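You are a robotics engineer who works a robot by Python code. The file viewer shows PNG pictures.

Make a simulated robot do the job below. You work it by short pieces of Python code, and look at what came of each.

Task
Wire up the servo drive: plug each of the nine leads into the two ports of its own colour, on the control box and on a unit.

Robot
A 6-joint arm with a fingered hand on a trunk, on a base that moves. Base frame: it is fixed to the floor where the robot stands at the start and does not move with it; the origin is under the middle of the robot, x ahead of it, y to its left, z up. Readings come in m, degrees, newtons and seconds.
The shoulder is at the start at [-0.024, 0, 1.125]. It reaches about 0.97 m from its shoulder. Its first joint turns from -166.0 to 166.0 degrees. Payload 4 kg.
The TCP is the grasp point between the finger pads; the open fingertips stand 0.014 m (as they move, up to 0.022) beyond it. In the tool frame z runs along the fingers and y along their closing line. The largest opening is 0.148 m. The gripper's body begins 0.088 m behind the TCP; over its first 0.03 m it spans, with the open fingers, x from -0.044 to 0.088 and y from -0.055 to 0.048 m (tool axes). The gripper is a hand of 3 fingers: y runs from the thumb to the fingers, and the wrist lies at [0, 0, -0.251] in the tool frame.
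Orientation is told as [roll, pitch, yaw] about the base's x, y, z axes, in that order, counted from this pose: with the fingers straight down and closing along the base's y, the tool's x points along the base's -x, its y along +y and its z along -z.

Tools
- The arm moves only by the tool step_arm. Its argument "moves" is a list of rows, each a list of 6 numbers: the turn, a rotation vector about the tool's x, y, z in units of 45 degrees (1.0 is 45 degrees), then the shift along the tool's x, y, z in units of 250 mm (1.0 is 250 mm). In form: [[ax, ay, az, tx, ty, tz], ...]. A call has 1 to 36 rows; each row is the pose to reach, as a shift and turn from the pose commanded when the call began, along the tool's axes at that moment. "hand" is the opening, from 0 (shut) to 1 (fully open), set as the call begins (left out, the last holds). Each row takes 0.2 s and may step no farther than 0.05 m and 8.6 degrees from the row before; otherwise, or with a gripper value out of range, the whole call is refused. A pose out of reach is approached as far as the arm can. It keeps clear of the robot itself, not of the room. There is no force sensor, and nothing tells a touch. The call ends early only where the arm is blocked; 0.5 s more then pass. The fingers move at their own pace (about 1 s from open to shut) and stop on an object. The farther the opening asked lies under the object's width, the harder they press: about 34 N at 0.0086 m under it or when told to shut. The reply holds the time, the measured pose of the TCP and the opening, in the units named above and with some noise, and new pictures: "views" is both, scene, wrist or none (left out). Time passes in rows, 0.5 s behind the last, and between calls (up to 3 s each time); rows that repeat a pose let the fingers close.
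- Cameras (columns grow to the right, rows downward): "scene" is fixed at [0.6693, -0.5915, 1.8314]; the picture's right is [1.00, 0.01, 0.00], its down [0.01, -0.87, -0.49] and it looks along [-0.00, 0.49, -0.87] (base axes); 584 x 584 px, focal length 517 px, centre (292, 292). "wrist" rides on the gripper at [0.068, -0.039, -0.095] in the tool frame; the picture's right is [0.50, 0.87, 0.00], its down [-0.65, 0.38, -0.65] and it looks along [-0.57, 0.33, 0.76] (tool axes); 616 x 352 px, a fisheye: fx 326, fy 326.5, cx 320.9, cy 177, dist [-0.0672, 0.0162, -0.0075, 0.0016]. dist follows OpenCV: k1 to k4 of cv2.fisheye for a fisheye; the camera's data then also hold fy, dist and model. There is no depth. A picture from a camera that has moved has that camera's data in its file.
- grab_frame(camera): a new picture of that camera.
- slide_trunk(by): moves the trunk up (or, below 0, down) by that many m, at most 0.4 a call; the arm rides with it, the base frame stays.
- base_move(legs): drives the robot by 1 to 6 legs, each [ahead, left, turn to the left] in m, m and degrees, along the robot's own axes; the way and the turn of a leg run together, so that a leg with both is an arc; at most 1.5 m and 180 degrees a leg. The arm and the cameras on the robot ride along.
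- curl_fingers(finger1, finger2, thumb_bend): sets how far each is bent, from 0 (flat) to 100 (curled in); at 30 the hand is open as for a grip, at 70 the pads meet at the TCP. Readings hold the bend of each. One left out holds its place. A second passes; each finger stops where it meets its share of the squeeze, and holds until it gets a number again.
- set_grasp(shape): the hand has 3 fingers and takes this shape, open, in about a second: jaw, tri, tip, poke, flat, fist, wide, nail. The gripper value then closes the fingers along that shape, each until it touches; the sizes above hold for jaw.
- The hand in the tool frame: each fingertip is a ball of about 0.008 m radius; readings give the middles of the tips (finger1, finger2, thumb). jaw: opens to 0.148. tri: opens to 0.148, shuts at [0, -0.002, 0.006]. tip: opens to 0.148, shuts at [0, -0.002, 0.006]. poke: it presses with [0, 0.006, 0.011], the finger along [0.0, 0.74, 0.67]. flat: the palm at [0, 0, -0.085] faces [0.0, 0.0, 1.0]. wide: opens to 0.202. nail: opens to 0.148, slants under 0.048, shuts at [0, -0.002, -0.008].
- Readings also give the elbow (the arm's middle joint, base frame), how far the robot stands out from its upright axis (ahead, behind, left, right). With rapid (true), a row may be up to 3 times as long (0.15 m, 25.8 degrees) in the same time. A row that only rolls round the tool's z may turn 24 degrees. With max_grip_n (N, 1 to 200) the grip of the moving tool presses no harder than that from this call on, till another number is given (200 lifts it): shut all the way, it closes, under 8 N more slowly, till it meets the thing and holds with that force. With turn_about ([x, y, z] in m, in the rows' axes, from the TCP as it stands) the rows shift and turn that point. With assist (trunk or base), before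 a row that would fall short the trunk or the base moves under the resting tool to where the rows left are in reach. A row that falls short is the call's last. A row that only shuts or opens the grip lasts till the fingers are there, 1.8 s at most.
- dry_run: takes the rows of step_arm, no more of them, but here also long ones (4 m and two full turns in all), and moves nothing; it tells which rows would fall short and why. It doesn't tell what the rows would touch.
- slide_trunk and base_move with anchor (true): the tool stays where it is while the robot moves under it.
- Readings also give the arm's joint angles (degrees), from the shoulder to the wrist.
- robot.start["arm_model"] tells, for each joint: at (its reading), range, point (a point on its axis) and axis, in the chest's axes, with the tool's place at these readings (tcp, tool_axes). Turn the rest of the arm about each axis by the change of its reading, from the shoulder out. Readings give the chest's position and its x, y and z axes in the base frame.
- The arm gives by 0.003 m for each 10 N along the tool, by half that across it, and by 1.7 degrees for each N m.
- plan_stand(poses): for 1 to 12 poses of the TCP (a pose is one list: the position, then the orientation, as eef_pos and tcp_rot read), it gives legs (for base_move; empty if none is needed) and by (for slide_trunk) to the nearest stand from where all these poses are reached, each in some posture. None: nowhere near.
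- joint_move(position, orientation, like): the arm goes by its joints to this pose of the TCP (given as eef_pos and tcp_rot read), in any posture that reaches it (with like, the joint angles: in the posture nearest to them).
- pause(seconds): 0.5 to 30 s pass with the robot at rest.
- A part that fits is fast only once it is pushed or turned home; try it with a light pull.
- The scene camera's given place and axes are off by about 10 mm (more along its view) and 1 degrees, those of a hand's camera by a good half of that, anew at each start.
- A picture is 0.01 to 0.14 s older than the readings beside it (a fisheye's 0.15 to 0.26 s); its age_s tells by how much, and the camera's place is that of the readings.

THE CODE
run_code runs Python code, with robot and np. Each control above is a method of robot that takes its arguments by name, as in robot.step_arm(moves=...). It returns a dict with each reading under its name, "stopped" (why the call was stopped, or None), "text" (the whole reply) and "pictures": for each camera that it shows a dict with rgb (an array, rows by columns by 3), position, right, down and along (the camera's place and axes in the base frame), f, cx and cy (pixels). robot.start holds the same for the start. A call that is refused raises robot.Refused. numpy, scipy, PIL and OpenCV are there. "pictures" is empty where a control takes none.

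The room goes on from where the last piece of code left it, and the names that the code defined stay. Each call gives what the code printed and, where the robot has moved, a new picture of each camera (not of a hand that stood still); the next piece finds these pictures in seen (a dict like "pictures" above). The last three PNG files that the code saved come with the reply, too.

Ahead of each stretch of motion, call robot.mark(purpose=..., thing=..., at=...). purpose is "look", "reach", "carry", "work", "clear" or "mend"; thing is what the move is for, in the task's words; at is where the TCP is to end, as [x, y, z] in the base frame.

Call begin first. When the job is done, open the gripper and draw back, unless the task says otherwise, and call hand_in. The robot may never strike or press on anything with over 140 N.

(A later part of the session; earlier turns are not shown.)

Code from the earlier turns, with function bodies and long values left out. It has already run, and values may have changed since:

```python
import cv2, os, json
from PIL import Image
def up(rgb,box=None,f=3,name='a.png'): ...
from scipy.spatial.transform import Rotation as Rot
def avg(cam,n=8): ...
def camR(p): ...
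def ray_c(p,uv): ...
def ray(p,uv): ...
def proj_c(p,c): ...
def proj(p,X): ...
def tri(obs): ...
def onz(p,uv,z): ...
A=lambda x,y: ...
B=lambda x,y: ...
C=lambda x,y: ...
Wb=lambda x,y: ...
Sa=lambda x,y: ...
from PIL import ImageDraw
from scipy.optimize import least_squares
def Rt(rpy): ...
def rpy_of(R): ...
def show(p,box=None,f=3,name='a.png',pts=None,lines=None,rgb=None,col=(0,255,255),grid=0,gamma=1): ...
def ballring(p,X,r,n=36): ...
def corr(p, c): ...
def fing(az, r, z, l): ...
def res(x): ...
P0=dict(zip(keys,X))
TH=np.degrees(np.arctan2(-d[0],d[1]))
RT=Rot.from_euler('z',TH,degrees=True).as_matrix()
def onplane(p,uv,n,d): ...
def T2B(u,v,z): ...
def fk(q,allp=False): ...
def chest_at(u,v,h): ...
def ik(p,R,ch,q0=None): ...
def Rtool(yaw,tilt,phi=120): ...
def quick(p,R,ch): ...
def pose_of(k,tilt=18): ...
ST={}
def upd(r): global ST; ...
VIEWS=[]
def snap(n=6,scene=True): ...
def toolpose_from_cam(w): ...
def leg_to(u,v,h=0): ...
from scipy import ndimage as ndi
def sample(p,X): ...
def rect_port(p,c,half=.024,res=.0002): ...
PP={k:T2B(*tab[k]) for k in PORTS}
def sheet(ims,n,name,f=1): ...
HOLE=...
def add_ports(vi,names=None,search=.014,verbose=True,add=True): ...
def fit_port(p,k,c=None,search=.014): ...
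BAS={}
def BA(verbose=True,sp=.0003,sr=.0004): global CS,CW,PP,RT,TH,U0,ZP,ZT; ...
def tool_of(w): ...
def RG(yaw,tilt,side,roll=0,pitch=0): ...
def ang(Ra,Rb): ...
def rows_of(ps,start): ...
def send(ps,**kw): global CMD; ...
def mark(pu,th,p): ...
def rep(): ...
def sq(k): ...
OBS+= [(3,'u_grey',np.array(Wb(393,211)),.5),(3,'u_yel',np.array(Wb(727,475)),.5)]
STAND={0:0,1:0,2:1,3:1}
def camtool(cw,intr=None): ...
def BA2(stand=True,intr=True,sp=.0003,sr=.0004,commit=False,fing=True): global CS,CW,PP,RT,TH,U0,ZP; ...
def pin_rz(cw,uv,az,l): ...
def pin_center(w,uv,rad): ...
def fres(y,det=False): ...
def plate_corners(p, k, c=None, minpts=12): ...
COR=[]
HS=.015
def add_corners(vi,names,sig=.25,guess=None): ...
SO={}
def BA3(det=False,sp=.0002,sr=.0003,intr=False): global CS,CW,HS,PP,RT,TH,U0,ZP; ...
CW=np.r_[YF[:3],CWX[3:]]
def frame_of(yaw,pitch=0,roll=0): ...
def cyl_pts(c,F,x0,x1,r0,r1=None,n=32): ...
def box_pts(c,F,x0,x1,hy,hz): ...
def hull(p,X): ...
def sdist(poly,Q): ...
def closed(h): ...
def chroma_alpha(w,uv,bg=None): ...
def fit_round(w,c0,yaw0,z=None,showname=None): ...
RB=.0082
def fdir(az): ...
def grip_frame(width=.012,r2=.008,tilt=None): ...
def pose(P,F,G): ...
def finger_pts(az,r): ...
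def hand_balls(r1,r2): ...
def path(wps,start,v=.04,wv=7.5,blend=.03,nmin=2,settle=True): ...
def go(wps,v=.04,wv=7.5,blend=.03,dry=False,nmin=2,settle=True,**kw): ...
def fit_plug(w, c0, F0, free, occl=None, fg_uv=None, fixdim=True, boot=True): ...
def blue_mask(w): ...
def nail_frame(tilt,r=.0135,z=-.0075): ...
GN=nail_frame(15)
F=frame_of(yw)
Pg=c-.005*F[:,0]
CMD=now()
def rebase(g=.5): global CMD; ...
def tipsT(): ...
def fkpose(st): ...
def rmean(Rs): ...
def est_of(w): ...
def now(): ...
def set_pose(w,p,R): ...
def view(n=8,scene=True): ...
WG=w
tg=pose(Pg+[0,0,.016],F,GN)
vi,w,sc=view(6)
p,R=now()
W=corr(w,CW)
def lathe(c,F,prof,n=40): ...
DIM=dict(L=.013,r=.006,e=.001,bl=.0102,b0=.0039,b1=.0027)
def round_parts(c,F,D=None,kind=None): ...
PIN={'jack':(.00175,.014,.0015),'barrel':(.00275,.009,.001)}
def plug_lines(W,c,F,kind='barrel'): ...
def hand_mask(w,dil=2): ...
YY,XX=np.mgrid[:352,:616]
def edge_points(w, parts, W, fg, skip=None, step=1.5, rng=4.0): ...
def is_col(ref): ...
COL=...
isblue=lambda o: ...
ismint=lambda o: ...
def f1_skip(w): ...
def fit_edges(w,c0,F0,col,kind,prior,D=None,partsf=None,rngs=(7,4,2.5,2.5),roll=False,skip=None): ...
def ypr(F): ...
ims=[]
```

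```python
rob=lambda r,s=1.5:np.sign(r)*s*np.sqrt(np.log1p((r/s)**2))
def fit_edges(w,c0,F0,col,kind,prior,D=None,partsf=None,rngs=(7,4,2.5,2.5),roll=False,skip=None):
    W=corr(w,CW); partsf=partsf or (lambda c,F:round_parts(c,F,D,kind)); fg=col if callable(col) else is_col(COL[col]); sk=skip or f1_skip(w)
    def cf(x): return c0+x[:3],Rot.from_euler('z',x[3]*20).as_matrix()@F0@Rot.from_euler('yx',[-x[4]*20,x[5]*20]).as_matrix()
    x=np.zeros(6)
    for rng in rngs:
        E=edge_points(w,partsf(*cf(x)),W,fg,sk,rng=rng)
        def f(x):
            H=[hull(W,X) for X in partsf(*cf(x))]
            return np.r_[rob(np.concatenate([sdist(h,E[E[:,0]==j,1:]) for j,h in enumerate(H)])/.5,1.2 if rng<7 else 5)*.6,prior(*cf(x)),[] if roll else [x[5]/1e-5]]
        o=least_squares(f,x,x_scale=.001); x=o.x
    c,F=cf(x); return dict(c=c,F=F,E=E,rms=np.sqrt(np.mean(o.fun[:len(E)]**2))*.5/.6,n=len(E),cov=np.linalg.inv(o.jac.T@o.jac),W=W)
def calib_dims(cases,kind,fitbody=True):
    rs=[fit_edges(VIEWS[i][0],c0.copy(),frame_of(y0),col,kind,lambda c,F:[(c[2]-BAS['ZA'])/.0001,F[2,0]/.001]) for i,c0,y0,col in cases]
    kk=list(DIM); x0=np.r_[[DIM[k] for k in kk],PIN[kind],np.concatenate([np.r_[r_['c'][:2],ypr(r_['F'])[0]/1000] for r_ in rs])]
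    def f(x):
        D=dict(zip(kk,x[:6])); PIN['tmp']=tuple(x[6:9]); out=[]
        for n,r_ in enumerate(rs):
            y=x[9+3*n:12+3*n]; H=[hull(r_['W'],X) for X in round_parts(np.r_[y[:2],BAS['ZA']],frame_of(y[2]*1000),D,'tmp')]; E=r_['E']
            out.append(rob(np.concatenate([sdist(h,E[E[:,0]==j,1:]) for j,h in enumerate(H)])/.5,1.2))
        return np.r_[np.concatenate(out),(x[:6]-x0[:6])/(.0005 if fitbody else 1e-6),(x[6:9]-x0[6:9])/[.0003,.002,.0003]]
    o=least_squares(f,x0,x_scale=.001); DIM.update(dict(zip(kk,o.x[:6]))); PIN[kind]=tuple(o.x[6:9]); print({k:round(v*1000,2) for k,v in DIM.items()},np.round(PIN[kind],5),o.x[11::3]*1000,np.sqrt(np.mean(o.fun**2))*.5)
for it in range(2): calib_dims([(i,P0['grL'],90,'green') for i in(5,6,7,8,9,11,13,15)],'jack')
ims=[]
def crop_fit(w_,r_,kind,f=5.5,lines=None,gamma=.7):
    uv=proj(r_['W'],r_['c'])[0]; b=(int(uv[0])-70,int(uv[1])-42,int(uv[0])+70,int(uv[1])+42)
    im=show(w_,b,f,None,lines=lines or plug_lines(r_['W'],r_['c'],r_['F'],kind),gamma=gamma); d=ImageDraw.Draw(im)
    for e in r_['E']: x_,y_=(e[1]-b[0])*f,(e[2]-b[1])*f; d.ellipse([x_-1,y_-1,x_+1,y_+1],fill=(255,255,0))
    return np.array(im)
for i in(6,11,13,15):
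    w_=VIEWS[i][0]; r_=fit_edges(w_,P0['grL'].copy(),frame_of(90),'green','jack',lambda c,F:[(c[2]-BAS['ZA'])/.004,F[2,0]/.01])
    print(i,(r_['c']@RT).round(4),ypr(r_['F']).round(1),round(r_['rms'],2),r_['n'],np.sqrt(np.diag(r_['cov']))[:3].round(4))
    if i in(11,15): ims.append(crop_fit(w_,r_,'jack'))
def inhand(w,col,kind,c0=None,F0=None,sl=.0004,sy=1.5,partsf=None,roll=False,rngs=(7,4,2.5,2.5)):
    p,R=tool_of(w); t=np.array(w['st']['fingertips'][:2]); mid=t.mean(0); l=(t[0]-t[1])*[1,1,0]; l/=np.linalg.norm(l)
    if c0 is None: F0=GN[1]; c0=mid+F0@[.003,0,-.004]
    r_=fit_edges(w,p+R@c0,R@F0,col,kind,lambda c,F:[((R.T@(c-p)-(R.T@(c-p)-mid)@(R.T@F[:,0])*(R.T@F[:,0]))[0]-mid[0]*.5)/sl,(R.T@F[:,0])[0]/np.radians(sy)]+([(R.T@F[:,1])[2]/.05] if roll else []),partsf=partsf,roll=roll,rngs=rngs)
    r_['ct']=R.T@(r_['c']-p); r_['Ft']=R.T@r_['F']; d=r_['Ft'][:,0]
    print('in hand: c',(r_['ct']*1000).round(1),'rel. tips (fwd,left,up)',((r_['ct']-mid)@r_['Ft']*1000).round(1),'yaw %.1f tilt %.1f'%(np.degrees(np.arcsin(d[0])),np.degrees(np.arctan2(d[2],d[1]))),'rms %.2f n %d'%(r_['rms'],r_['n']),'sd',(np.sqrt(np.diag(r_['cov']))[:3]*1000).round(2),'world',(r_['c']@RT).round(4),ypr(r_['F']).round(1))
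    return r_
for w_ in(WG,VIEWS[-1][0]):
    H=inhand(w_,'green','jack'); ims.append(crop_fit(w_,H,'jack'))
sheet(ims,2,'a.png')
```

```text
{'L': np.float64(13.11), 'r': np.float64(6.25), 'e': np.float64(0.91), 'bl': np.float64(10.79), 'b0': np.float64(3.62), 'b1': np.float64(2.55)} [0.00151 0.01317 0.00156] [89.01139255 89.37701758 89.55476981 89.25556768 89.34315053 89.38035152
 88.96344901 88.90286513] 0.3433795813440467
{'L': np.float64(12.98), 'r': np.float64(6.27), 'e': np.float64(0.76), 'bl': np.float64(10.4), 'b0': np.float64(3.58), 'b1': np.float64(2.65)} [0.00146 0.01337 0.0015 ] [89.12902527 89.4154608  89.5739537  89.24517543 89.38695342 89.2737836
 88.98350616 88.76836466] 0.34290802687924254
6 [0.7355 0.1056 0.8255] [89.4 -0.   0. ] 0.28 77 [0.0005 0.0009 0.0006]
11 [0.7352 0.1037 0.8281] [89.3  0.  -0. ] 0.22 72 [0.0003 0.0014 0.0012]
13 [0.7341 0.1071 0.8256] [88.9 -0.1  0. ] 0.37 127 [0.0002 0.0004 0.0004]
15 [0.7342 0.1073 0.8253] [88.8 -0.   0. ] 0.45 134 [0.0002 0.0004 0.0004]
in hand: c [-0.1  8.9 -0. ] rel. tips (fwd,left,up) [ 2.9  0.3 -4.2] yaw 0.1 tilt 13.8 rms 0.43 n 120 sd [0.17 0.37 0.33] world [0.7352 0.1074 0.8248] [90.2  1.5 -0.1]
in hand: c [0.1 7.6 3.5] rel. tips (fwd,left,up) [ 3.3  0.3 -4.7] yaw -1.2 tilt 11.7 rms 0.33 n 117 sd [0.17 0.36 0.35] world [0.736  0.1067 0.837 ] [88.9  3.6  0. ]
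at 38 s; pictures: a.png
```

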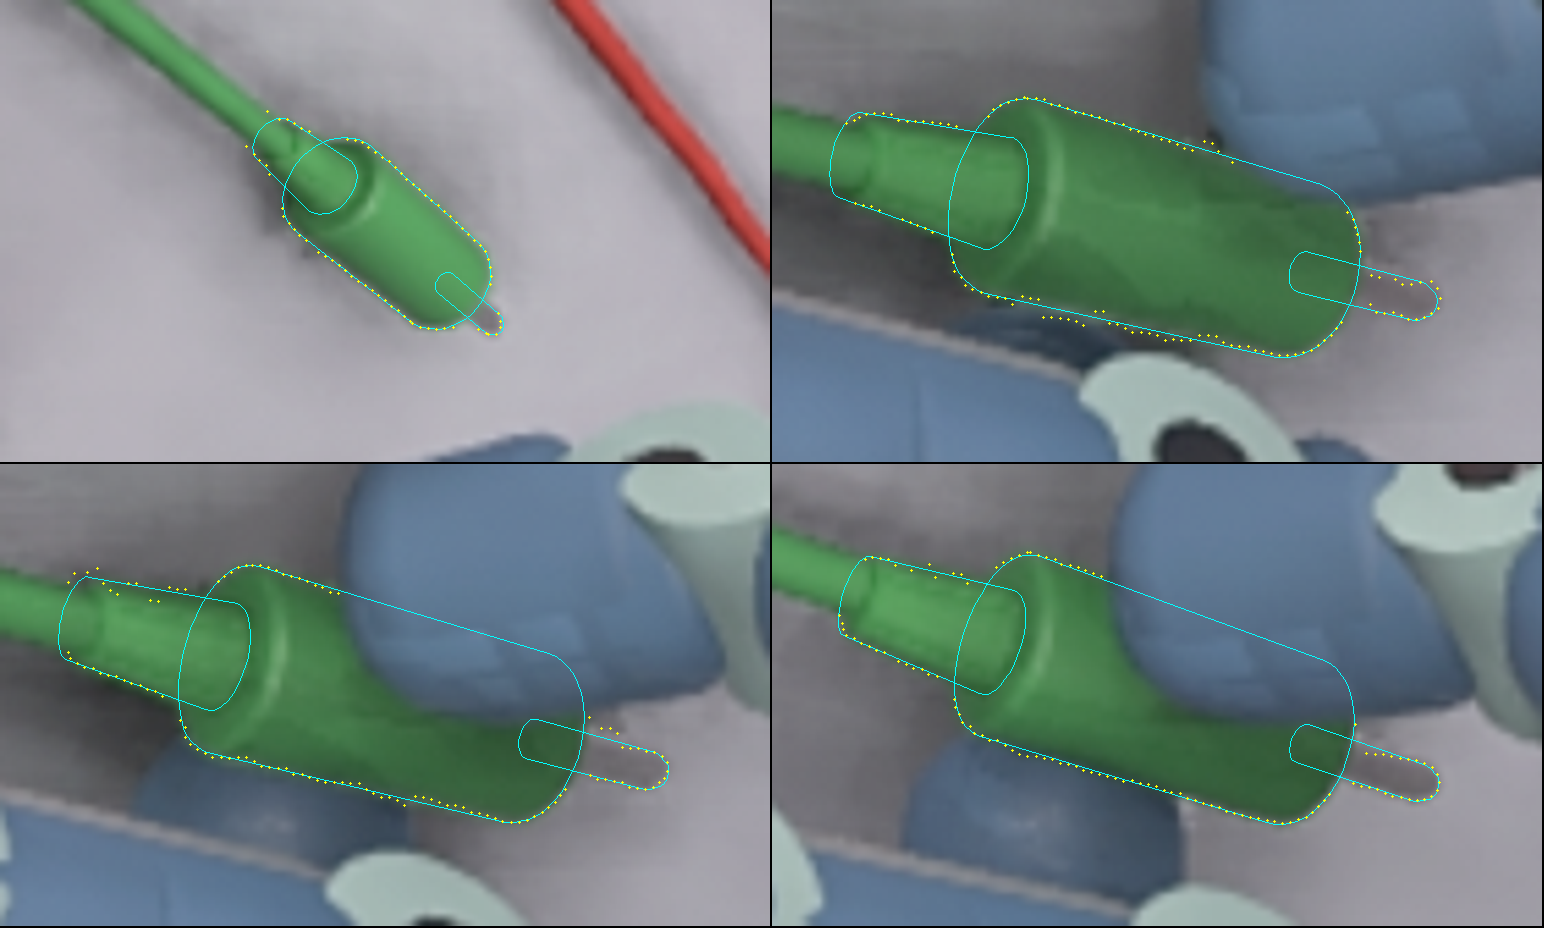

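```python
def hold_pose(H,c,F=None,roll=0):
    # tool pose that puts the held plug's centre at c with its axis along F[:,0]; roll is the hand's roll about that axis
    d=H['Ft'][:,0]; l=np.array([1.,0,0]) if H.get('kind')!='usb' else H['Ft'][:,1]; l=l-d*(l@d); l/=np.linalg.norm(l); Ft=np.array([d,l,np.cross(d,l)]).T
    F=frame_of(0,0,roll) if F is None else F; return pose(c,F,(H['ct'],Ft))
tg=hold_pose(H,T2B(.765,.10,ZP)); mid=(CMD[0]+[0,0,.02],CMD[1])
go([mid,tg],dry=True)
mark('carry','green lead, left plug',tg[0]+.145*RT[:,1])
go([mid,tg],v=.03,wv=8,blend=.02); rep()
vi,w,sc=view(6); H=inhand(w,'green','jack',H['ct'],H['Ft']); Image.fromarray(crop_fit(w,H,'jack',9)).save('a.png')
```

```text
16 every row is in reach
fingertips at the last pose, as now bent (base frame): [[0.657, 0.399, 0.869], [0.668, 0.377, 0.869], [0.674, 0.393, 0.913]]
tcp(T) [0.756  0.1002 0.8652] err mm [-0.8  0.5 -0.4] deg [ 0.24 -0.21  0.15] q [-34.6, 34.3, 0.0, 74.4, -15.7, 52.6, 40.1] bend [71.0, 70.0, 100.0] tips [[0.0119, 0.0051, -0.0018], [-0.0123, 0.005, -0.0009], [-0.0002, 0.0268, -0.0429]]
in hand: c [0.8 7.4 4.3] rel. tips (fwd,left,up) [ 3.4  0.7 -5.2] yaw 4.2 tilt 9.9 rms 0.31 n 124 sd [0.32 0.16 0.34] world [0.7641 0.1012 0.8625] [5.5 2.  0.2]
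at 42 s; pictures: scene, wrist, a.png
```

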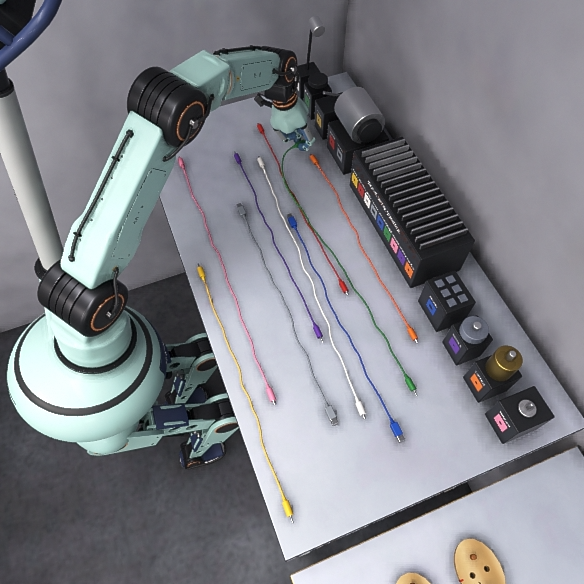

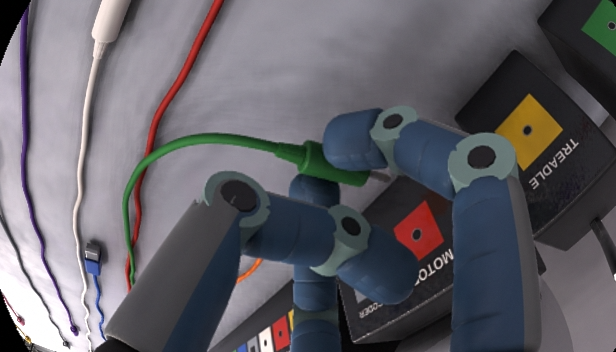

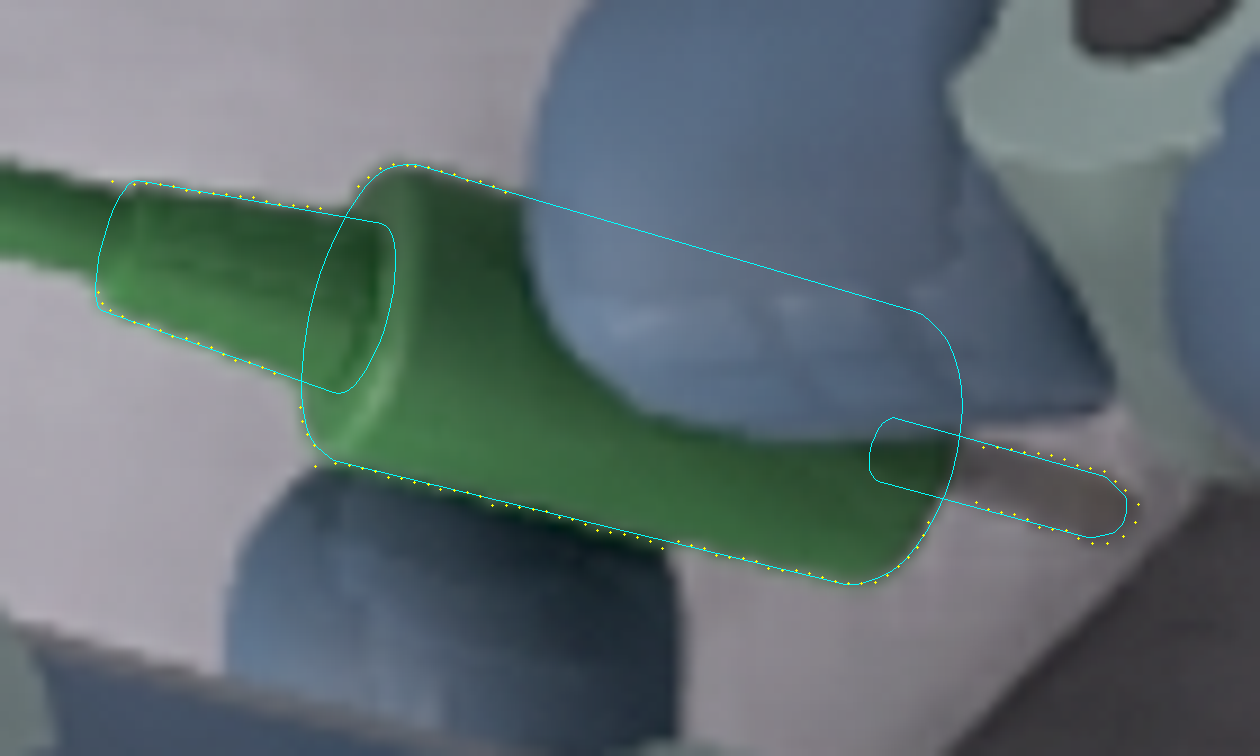

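```python
print(add_corners(vi,['u_yel','u_red']))
def BA4(**k): BA3(sp=.0005,sr=.0008,**k)
BA4(det=vi)
b0=np.r_[ST['robot x, y, heading'][:2],0]@RT; print(b0)
lg=leg_to(b0[0],b0[1]+.142,ST['robot x, y, heading'][2]-TH); print(lg)
r=upd(robot.base_move(legs=[lg])); print(r['text']); CMD=now()
```

```text
[]
cost 34.8 n 302 CW [ 0.0014  0.0026  0.003   0.0019  0.0029 -0.0021] sd [0.0003 0.0008 0.001  0.0013 0.0013 0.0016]
  TH 22.66 U0 0.8413 ZP 0.8642 ZA 0.8267 [0.0017 0.0009 0.001  0.0011] stand [-0.0073 -0.0006 -0.007 ] intr [ 0. -0.  0.] HS 0.01454 pitch 0.03484
[ 0.22766906 -0.22660873  0.        ]
[-0.0011419325953087272, 0.14199540834107197, 0.0]
clock: 43.9
eef_pos: [0.6035, 0.5172, 0.8654]
tcp_rot: [11.9, 0.2, -65.9]
finger_gap: 0.0333
shape: fingers
bend: [71.0, 70.0, 100.0]
fingertips: [[0.0119, 0.0051, -0.0018], [-0.0123, 0.005, -0.0009], [-0.0002, 0.0268, -0.0429]]
joint angles: [-34.5, 34.2, 0.0, 74.4, -15.7, 52.6, 40.0]
elbow: [0.3914, 0.2185, 1.2389]
trunk travel left (down, up): [-0.145, 0.172]
robot x, y, heading: [0.2446, 0.0092, 22.1]
stands out: [0.559, 0.316, 0.424, 0.26]
chest position: [0.1802, -0.0152, 1.0017]
chest axes: [[0.9075, 0.3706, -0.1977], [-0.378, 0.9258, 0.0004], [0.1832, 0.0744, 0.9803]]
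at 44 s; pictures: scene, wrist
```

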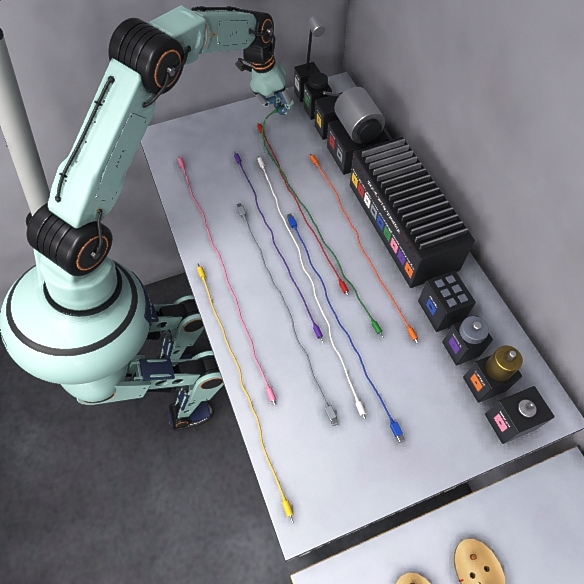

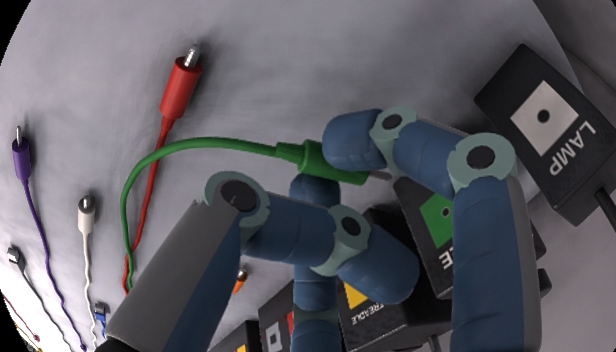

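```python
def hole_center(w,k,guess=None,search=.006):
    p=corr(w,CW); c=PP[k] if guess is None else guess; res_=.0001; im,X=rect_port(p,c,search+.006,res_); n=im.shape[0]; g=(np.arange(n)-(n-1)/2)*res_; a,b=np.meshgrid(g,g)
    h=HOLE[k]; v=im.max(2); m=int((h[0]+.0025)/res_); gg=np.arange(-m,m+1)*res_; aa,bb=np.meshgrid(gg,gg); t=1.-(((abs(aa)<h[0]*.95)&(abs(bb)<h[1]*.85)) if len(h)==2 else (np.hypot(aa,bb)<h[0]*.88))
    sc=cv2.matchTemplate(v.astype(np.float32),cv2.GaussianBlur(t.astype(np.float32),(0,0),3),cv2.TM_CCOEFF_NORMED); iy,ix=np.unravel_index(sc.argmax(),sc.shape)
    Xc=X[iy+m,ix+m]; return proj(p,Xc)[0],sc.max(),Xc
def sqr(W,k,hs=None): hs=hs or HS; return proj(W,np.array([PP[k]+a*hs*RT[:,1]+[0,0,b*hs] for a,b in[(1,1),(1,-1),(-1,-1),(-1,1),(1,1)]]))
def ring(W,k):
    h=HOLE[k]; t=np.linspace(0,2*np.pi,30)
    ab=np.array([(1,1),(1,-1),(-1,-1),(-1,1),(1,1)])*h if len(h)==2 else np.c_[np.cos(t),np.sin(t)]*h[0]
    return proj(W,PP[k]+ab[:,:1]*RT[:,1]+ab[:,1:]*[0,0,1.])
SO[1]=np.zeros(3); CUR=2
vi,w,sc=view(8); H=inhand(w,'green','jack',H['ct'],H['Ft'])
for k in('u_green','u_white'):
    uv,s_,Xc=hole_center(w,k,search=.008); print(k,uv,s_,((Xc-PP[k])@RT*1000).round(1))
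    if s_>.6: OBS.append((vi,k,uv,.3))
print(add_corners(vi,['u_white']))
W=corr(w,CW); L=[]
for k,col,kind in(('redL','red','barrel'),('purL','pur','jack')):
    r_=fit_edges(w,P0[k].copy(),frame_of(90),col,kind,lambda c,F:[(c[2]-BAS['ZA'])/.0001,F[2,0]/.001],skip=lambda e,o:False); print(k,(r_['c']@RT).round(4),(P0[k]@RT).round(4),r_['rms']); L+=plug_lines(W,r_['c'],r_['F'],kind)
    if k=='purL': OBS.append((vi,k,proj(W,r_['c'])[0],.5)); OBS.append((9,'redL',proj(corr(VIEWS[9][0],CW),fit_round(VIEWS[9][0],P0['redL'],90)[0])[0],.5))
BA4(det=vi); W=corr(w,CW); print((PP['u_green']@RT).round(4))
show(W,None,2.5,'a.png',lines=L+[f(W,k) for k in('u_green','u_white','u_yel','u_red','u_grey') for f in(sqr,ring)],gamma=.7)
```

```text
in hand: c [0.8 7.4 3.4] rel. tips (fwd,left,up) [ 3.2  0.7 -4.3] yaw 4.7 tilt 10.6 rms 0.35 n 121 sd [0.31 0.17 0.34] world [0.7643 0.2455 0.8637] [6.2 1.3 0.1]
u_green [445.71037581 212.20263059] 0.9791426 [ 0.  -1.3  1.2]
u_white [543.69957061 116.17656472] 0.86902803 [-0.  -1.2  2.1]
['u_white']
redL [0.7014 0.2312 0.8267] [0.6999 0.2313 0.8267] 0.3809025821625812
purL [0.6079 0.1524 0.8267] [0.6069 0.1516 0.8267] 0.4803924930404857
cost 39.3 n 331 CW [ 0.0012  0.0026  0.0037  0.0005  0.0035 -0.0036] sd [0.0003 0.0008 0.001  0.0011 0.0012 0.0014]
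  TH 22.15 U0 0.8413 ZP 0.8641 ZA 0.8262 [0.0031 0.0012 0.001  0.001 ] stand [-0.0032 -0.0022  0.0034  0.0038 -0.0016  0.0099] intr [ 0. -0.  0.] HS 0.01455 pitch 0.03486
22 rms px 0.15 {} [-0.  -0.1  0.2 -0.3 -0.  -0.4]
[0.8413 0.2469 0.8641]
at 44 s; pictures: a.png
```

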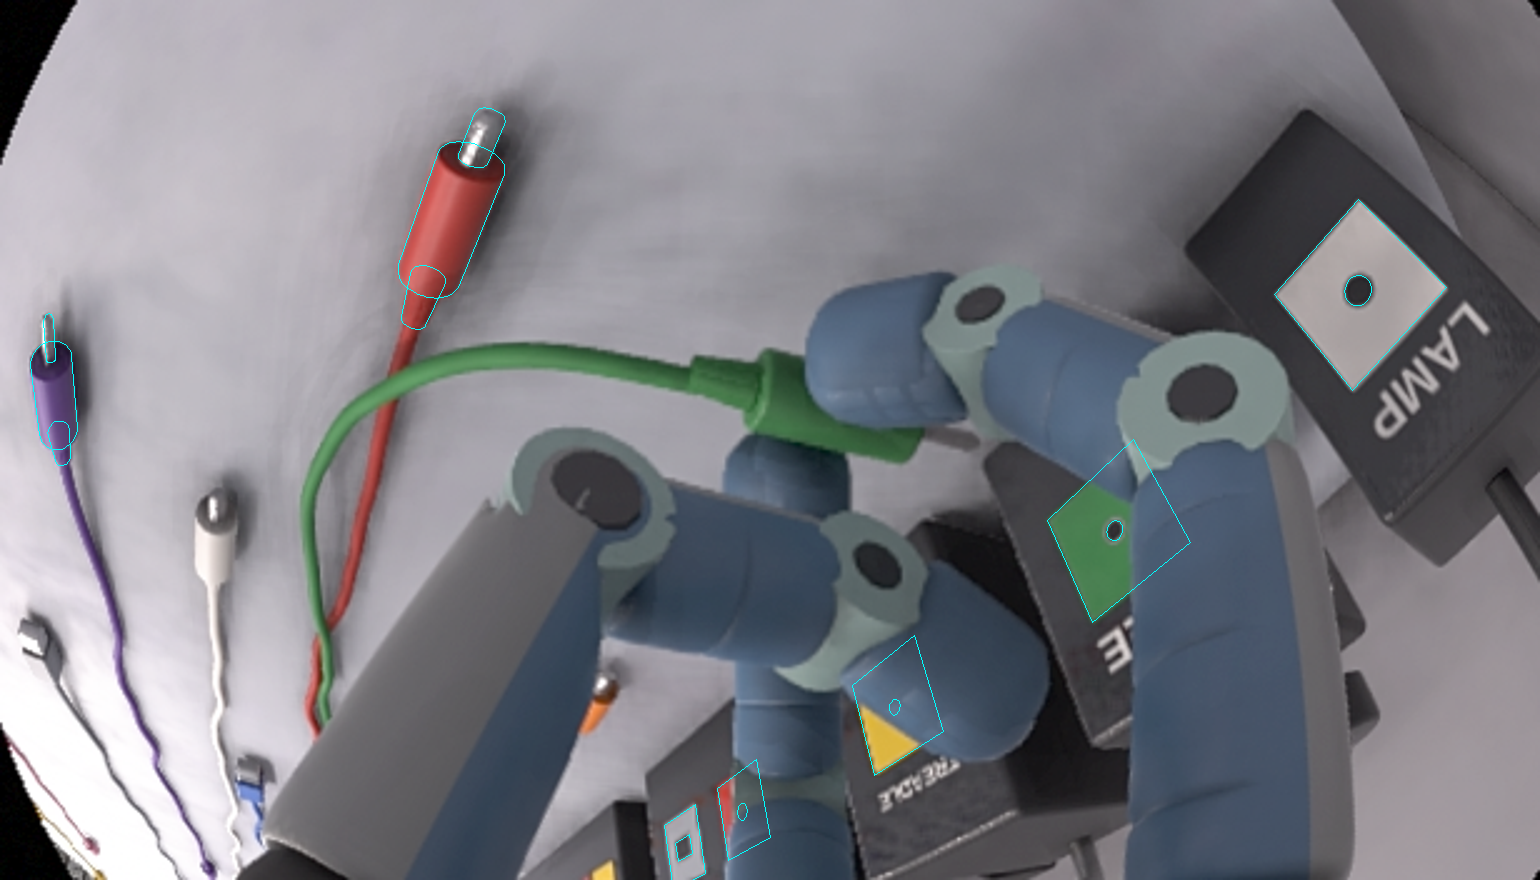

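```python
NU=lambda:RT[:,0]
def tip_len(kind): return DIM['L']+PIN[kind][1]
def at_port(H,k,kind,gap,roll=0,off=(0,0)):
    return hold_pose(H,PP[k]-(tip_len(kind)+gap)*RT[:,0]+off[0]*RT[:,1]+[0,0,off[1]],roll=roll)
def view(n=8,scene=True,g=.35):
    global CMD
    w,sc=snap(n,scene); p,R=est_of(w)
    if g is not None:
        CMD=(CMD[0]+g*(p-CMD[0]),Rot.from_rotvec(g*Rot.from_matrix(R@CMD[1].T).as_rotvec()).as_matrix()@CMD[1]); p,R=CMD
    set_pose(w,p,R); vi=len(VIEWS)-1; STAND[vi]=CUR; return vi,w,sc
tg=at_port(H,'u_green','jack',.004); mark('carry','green lead, left plug',tg[0])
go([tg],v=.015); rep()
vi,w,sc=view(8); H=inhand(w,'green','jack',H['ct'],H['Ft']); W=H['W']
uv,s_,Xc=hole_center(w,'u_green',search=.003); print(uv,s_,((Xc-PP['u_green'])@RT*1000).round(1))
print('tip - hole',((H['c']+H['F'][:,0]*tip_len('jack')-Xc)@RT*1000).round(1))
show(W,(290,120,450,230),9,'a.png',lines=plug_lines(W,H['c'],H['F'],'jack')+[sqr(W,'u_green'),ring(W,'u_green')],gamma=.6,grid=20)
```

```text
tcp(T) [0.8037 0.2472 0.8658] err mm [ 0.7  0.4 -0.3] deg [0.13 0.04 0.06] q [-31.8, 42.3, 0.0, 58.1, -13.6, 61.8, 41.2] bend [71.0, 70.0, 100.0] tips [[0.0119, 0.0051, -0.0018], [-0.0123, 0.005, -0.0009], [-0.0002, 0.0268, -0.0429]]
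in hand: c [0.5 7.5 3.4] rel. tips (fwd,left,up) [ 3.3  0.5 -4.2] yaw 3.9 tilt 11.1 rms 0.34 n 118 sd [0.29 0.2  0.35] world [0.8113 0.2468 0.864 ] [-0.7 -0.5  0.1]
[398.48309766 179.7708423 ] 0.7133715 [-0.   1.3  1.7]
tip - hole [-3.7 -1.8 -2. ]
at 45 s; pictures: scene, wrist, a.png
```

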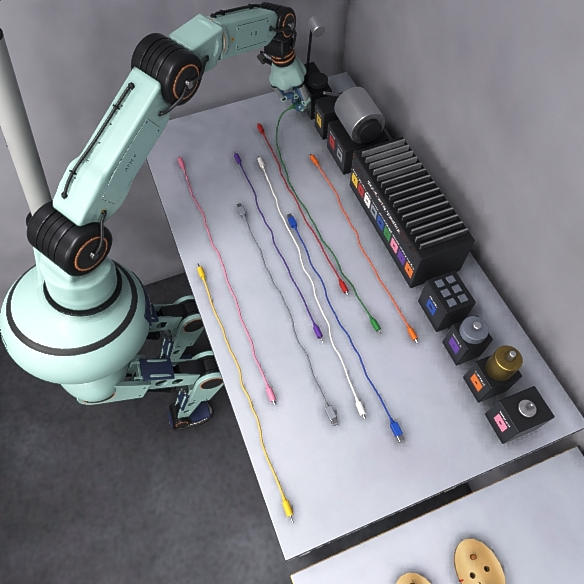

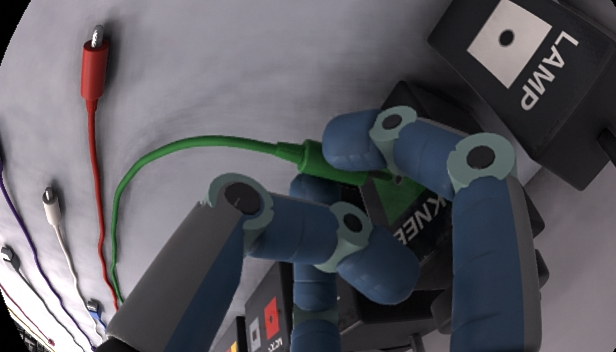

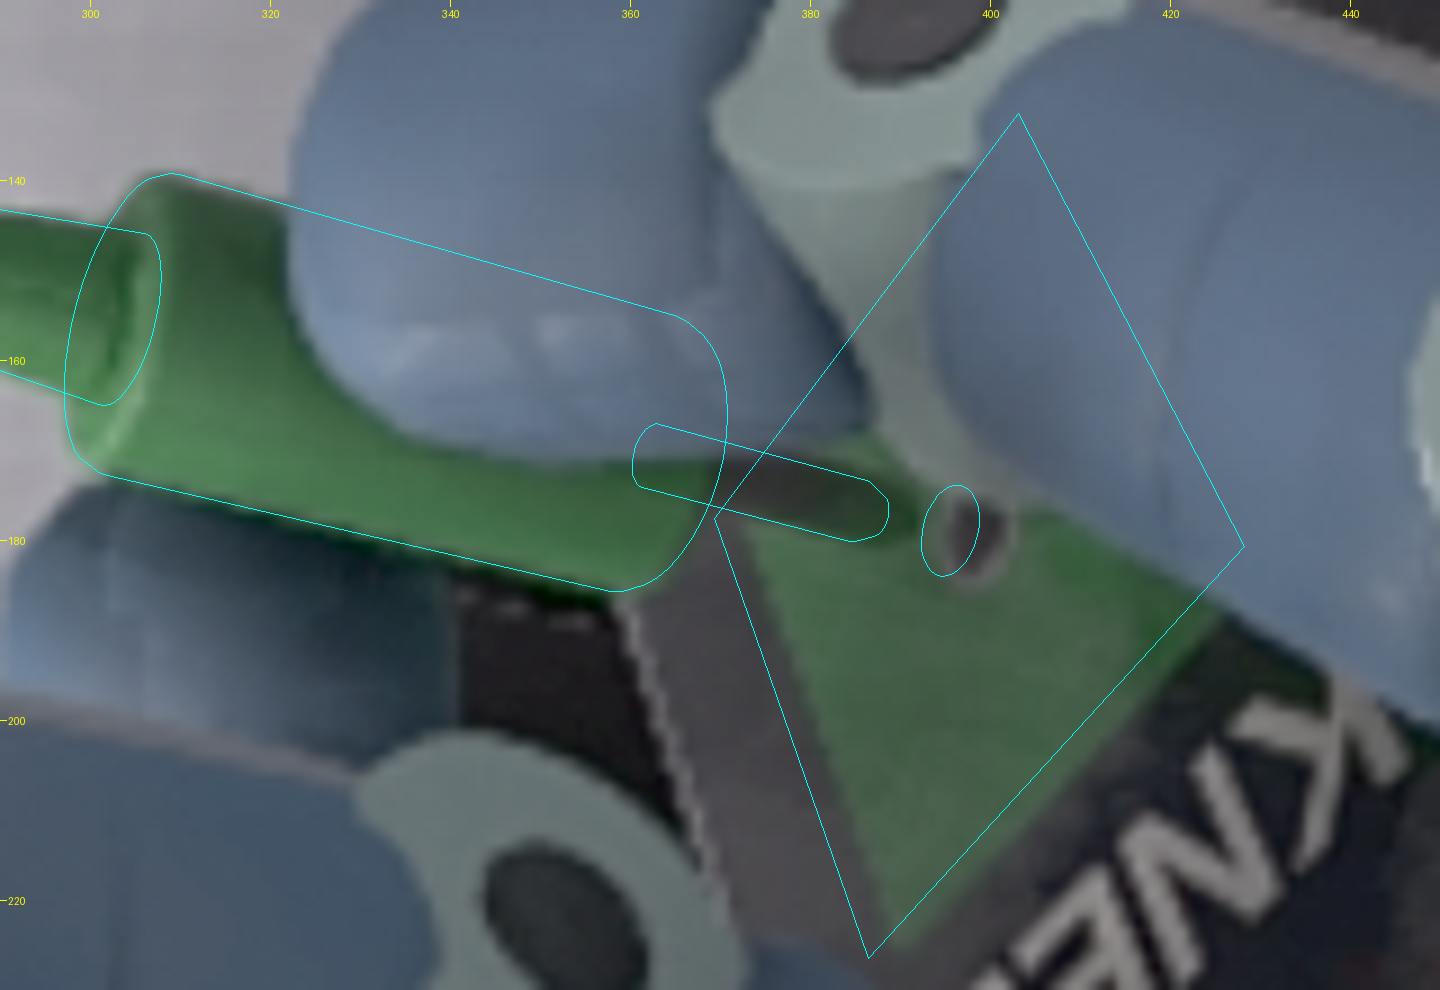

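```python
OBS.append((vi,'u_green',uv,.4))
uvw,s_,Xc=hole_center(w,'u_white',search=.004); print(uvw,s_,((Xc-PP['u_white'])@RT*1000).round(1)); OBS.append((vi,'u_white',uvw,.3)); print(add_corners(vi,['u_white']))
OBS[:]=[o for o in OBS if o[1]!='redL' or o[0]==-1]
for i in(vi-1,vi):
    w_=VIEWS[i][0]; r_=fit_edges(w_,P0['redL'].copy(),frame_of(90),'red','barrel',lambda c,F:[(c[2]-BAS['ZA'])/.0001,F[2,0]/.001],skip=lambda e,o:False); print((r_['c']@RT).round(4),r_['rms']); OBS.append((i,'redL',proj(r_['W'],r_['c'])[0],.3))
BA4(det=vi)
def bacam(vi): return corr(VIEWS[vi][0],CW)
H=inhand(w,'green','jack',H['ct'],H['Ft']); W=H['W']
uv,s_,Xc=hole_center(w,'u_green',search=.003); print(uv,s_,((Xc-PP['u_green'])@RT*1000).round(1),'tip - hole',((H['c']+H['F'][:,0]*tip_len('jack')-Xc)@RT*1000).round(1))
X,e=tri([(bacam(vi-1),(445.7,212.2)),(bacam(vi),uv)]); print(X@RT,e)
show(W,(400,0,616,200),6,'a.png',lines=[f(W,k) for k in('u_green','u_white') for f in(sqr,ring)],gamma=.7,grid=20)
```

```text
[506.48411326  37.89510062] 0.87460315 [0.  0.4 2. ]
['u_white']
[0.6997 0.2367 0.8262] 0.37912709314938314
[0.7014 0.2378 0.8262] 0.39527968582442613
cost 46.3 n 343 CW [ 0.0011  0.0027  0.004   0.0001  0.0039 -0.0043] sd [0.0003 0.0008 0.001  0.001  0.0012 0.0013]
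  TH 22.00 U0 0.8417 ZP 0.8640 ZA 0.8261 [0.0025 0.0011 0.001  0.001 ] stand [-0.0021 -0.0028  0.0068  0.0048 -0.0023  0.0131] intr [0. 0. 0.] HS 0.01456 pitch 0.03487
22 rms px 0.16 {} [ 0.8  0.   0.3 -0.3 -0.1  0.8]
23 rms px 0.18 {} [-0.8 -0.  -0.1 -0.2  0.1 -1.6]
in hand: c [0.4 7.5 3.3] rel. tips (fwd,left,up) [ 3.3  0.4 -4.1] yaw 3.8 tilt 11.3 rms 0.34 n 120 sd [0.29 0.2  0.34] world [0.8106 0.2488 0.8641] [-0.7 -0.7  0.1]
[398.53288232 179.76948568] 0.71865654 [0.  0.6 0.7] tip - hole [-4.7 -1.  -1. ]
[0.84511482 0.2467942  0.86123006] [np.float64(3.437602135555395e-05), np.float64(3.4376021355452506e-05)]
at 45 s; pictures: a.png
```

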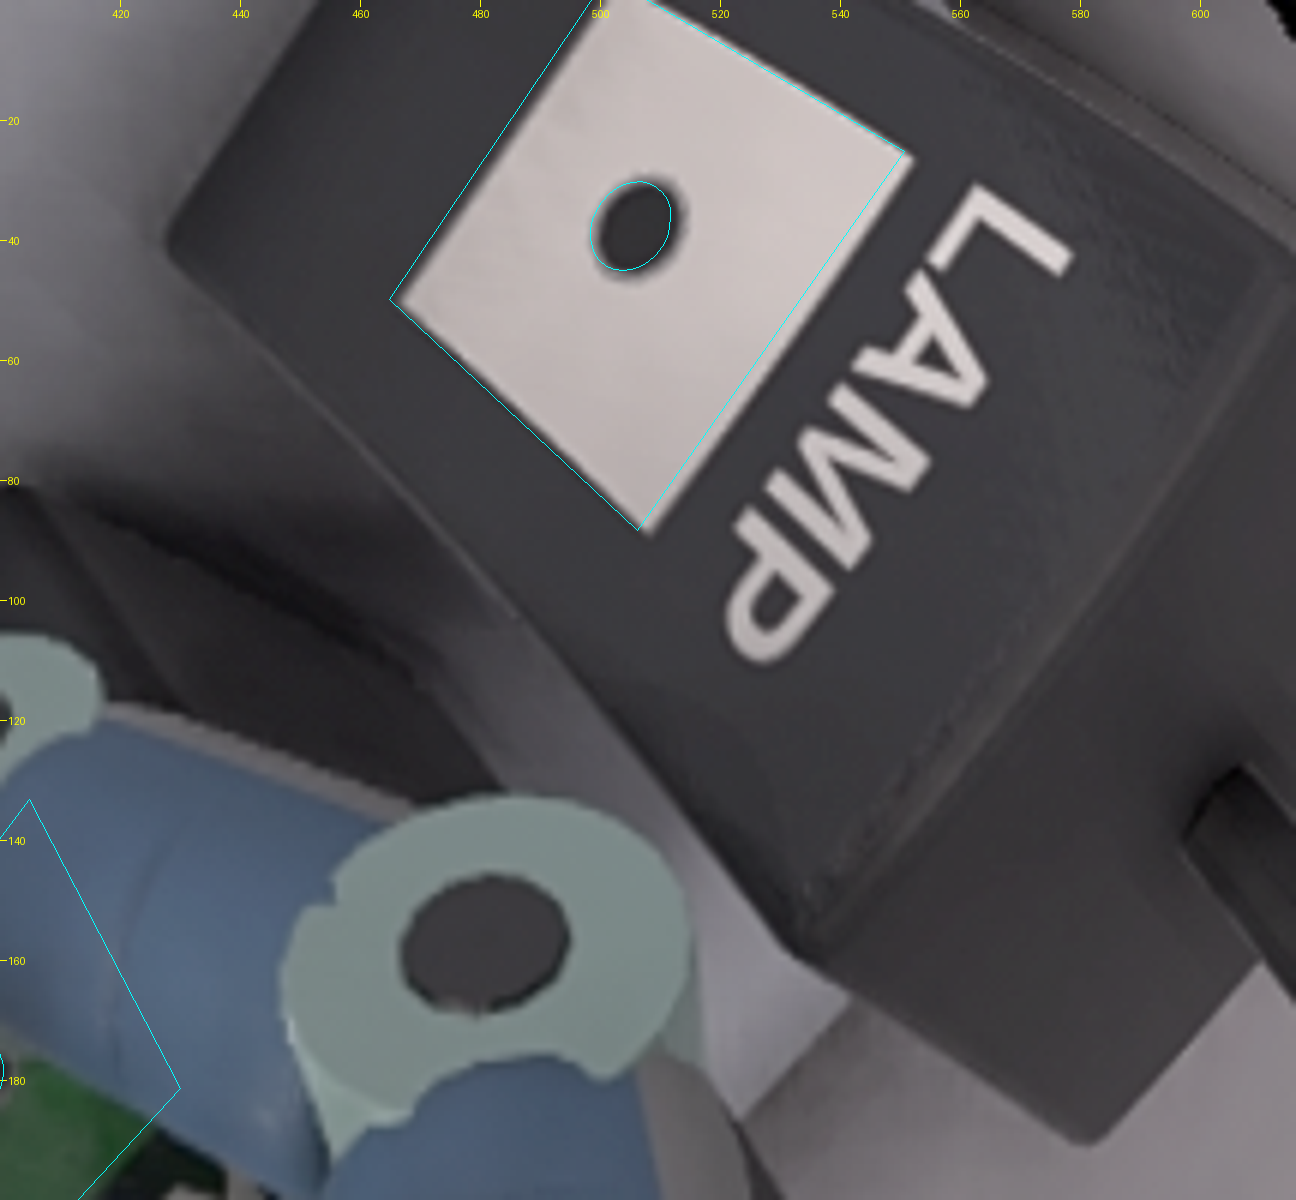

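```python
def local_pose(vi,sp=.0006,sr=.0008):
    # refine one view's camera against the map, returns 6-vector correction
    os_=[o+((0,0),) for o in OBS if o[0]==vi]+[o for o in COR if o[0]==vi]
    if not os_: return np.zeros(6)
    X=np.array([(PP[o[1]] if o[1] in PP else P0[o[1]])+HS*(o[4][0]*RT[:,1]+np.array([0,0,o[4][1]])) for o in os_]); uv=np.array([o[2] for o in os_]); sg=np.array([o[3] for o in os_])[:,None]
    return least_squares(lambda d:np.r_[((proj(corr(VIEWS[vi][0],CW+d),X)-uv)/sg).ravel(),d[:3]/sp,d[3:]/sr],np.zeros(6),x_scale=.001).x
def refined(vi):
    w_=VIEWS[vi][0]; d=local_pose(vi); return tool_of(corr(w_,d))
def tip_err(vi,H,k,kind):
    p,R=refined(vi); return (p+R@(H['ct']+H['Ft'][:,0]*tip_len(kind))-PP[k])@RT
e=tip_err(vi,H,'u_green','jack'); print((e*1000).round(2))
p1=CMD[0]+RT@np.array([0.002,-e[1],-e[2]]); p2=p1+RT[:,0]*(-e[0]-.002+.006)
mark('work','green lead, left plug',p2+RT[:,0]*.007)
go([(p1,CMD[1]),(p2,CMD[1])],v=.003,blend=.001); rep()
vi,w,sc=view(8,g=None); H2=inhand(w,'green','jack',H['ct'],H['Ft']); W=H2['W']
show(W,(290,120,450,230),9,'a.png',gamma=.6,grid=20)
```

```text
[-5.47 -0.6  -0.34]
tcp(T) [0.8131 0.2505 0.8658] err mm [-1.1  0.8 -0.6] deg [0.07 0.06 0.12] q [-31.4, 44.5, 0.0, 53.9, -13.2, 63.7, 40.2] bend [71.0, 71.0, 100.0] tips [[0.0123, 0.0044, -0.0019], [-0.0122, 0.0046, -0.0023], [-0.0002, 0.0268, -0.0429]]
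in hand: c [-0.3  2.4  3.6] rel. tips (fwd,left,up) [-0.8 -0.3 -6. ] yaw 1.3 tilt 12.3 rms 0.37 n 118 sd [0.29 0.24 0.41] world [0.816  0.25   0.8627] [-3.1 -1.8  0.2]
at 47 s; pictures: scene, wrist, a.png
```

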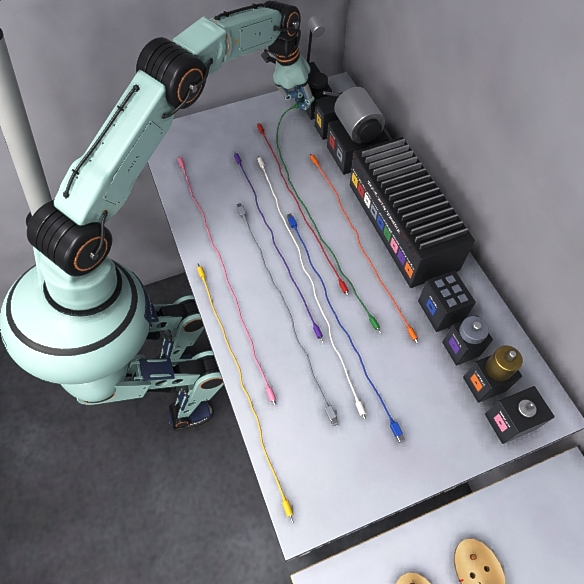

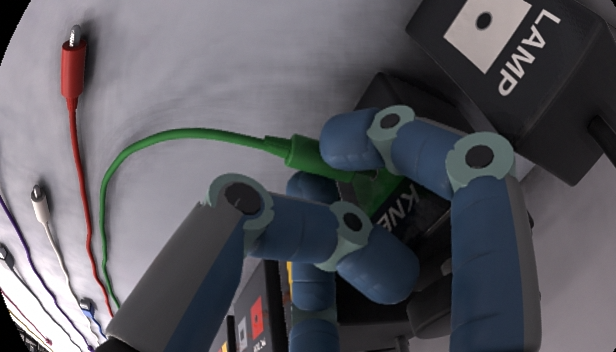

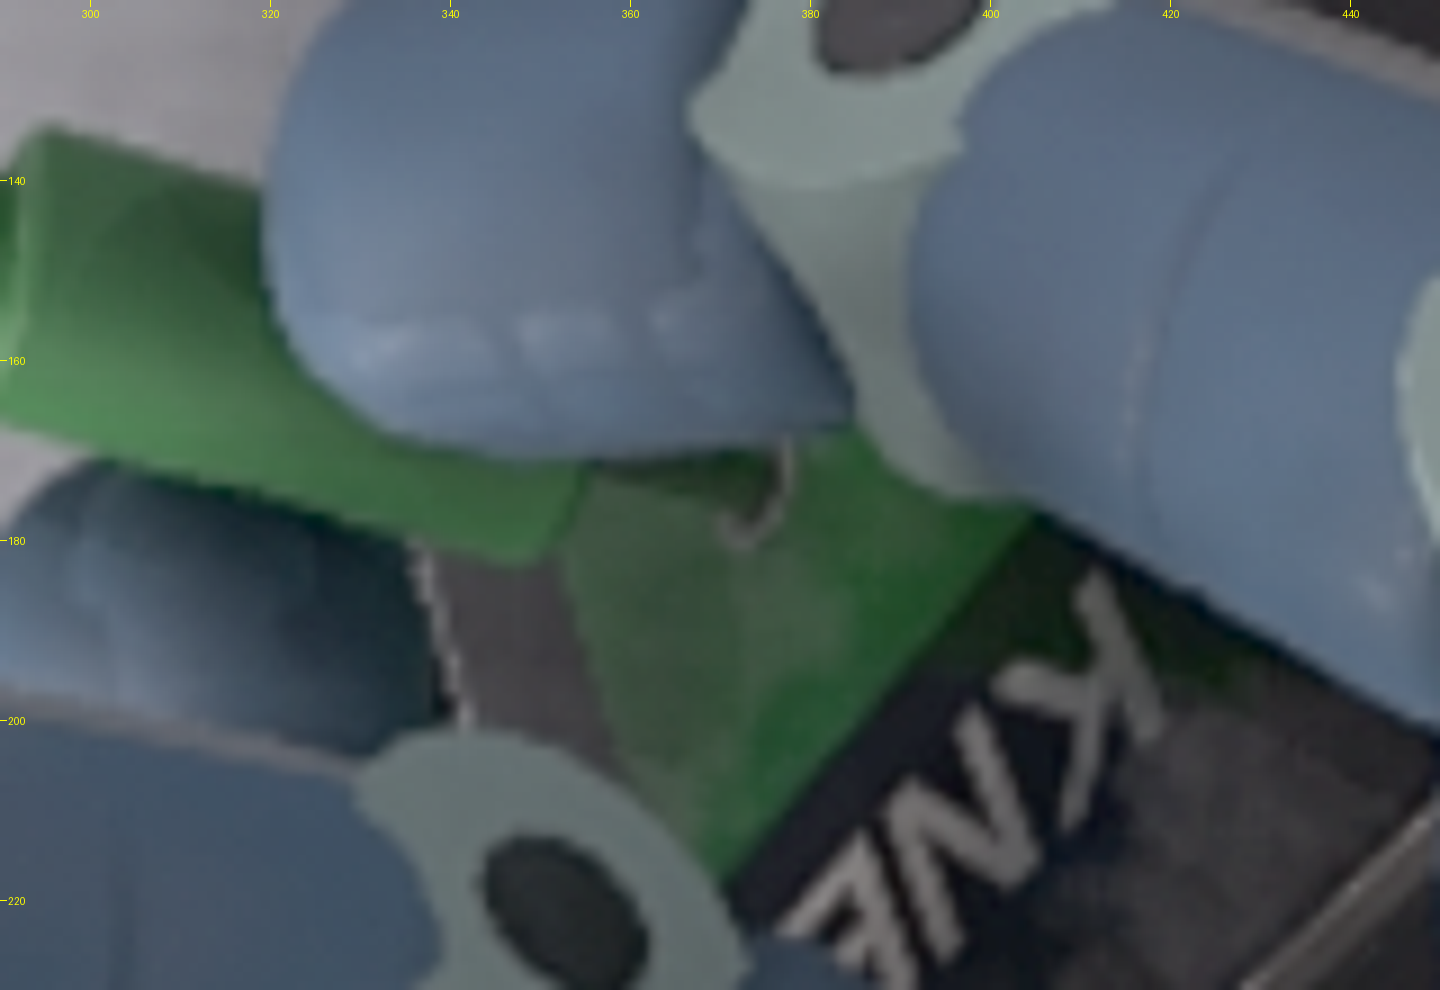

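```python
uvw,s_,Xc=hole_center(w,'u_white',search=.004); print(uvw,s_,((Xc-PP['u_white'])@RT*1000).round(1)); OBS.append((vi,'u_white',uvw,.3)); print(add_corners(vi,['u_white']))
r_=fit_edges(w,P0['redL'].copy(),frame_of(90),'red','barrel',lambda c,F:[(c[2]-BAS['ZA'])/.0001,F[2,0]/.001],skip=lambda e,o:False); OBS.append((vi,'redL',proj(r_['W'],r_['c'])[0],.3))
d=local_pose(vi); print(d*1000); Wr=corr(w,CW+d); p,R=refined(vi); print('hand vs cmd',((p-CMD[0])@RT*1000).round(2))
print((tip_err(vi,H2,'u_green','jack')*1000).round(2))
for a,b in((H,'before'),(H2,'now')): print(b,proj(camtool(CW),np.array([a['ct']+a['Ft'][:,0]*x_ for x_ in(-.013,.013,tip_len('jack'))])).round(1).tolist())
w2=avg('wrist',24)
show(w2,(340,150,410,200),18,'a.png',gamma=.5,grid=10)
show(w2,(260,110,420,220),9,'b.png',lines=plug_lines(Wr,p+R@H2['ct'],R@H2['Ft'],'jack')+[sqr(Wr,'u_green'),ring(Wr,'u_green')],gamma=.55,grid=10)
```

```text
[483.7630963   20.95379153] 0.81554633 [-0.   1.2 -3. ]
[]
[ 1.29182797  1.25734007  0.69049115 -0.07034214 -0.73877144  2.07852282]
hand vs cmd [0.56 0.08 0.05]
[ 2.3  -1.16 -1.53]
before [[303.6, 155.5], [362.4, 170.7], [388.1, 177.4]]
now [[291.0, 150.1], [350.0, 167.0], [375.7, 174.6]]
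at 47 s; pictures: a.png, b.png
```

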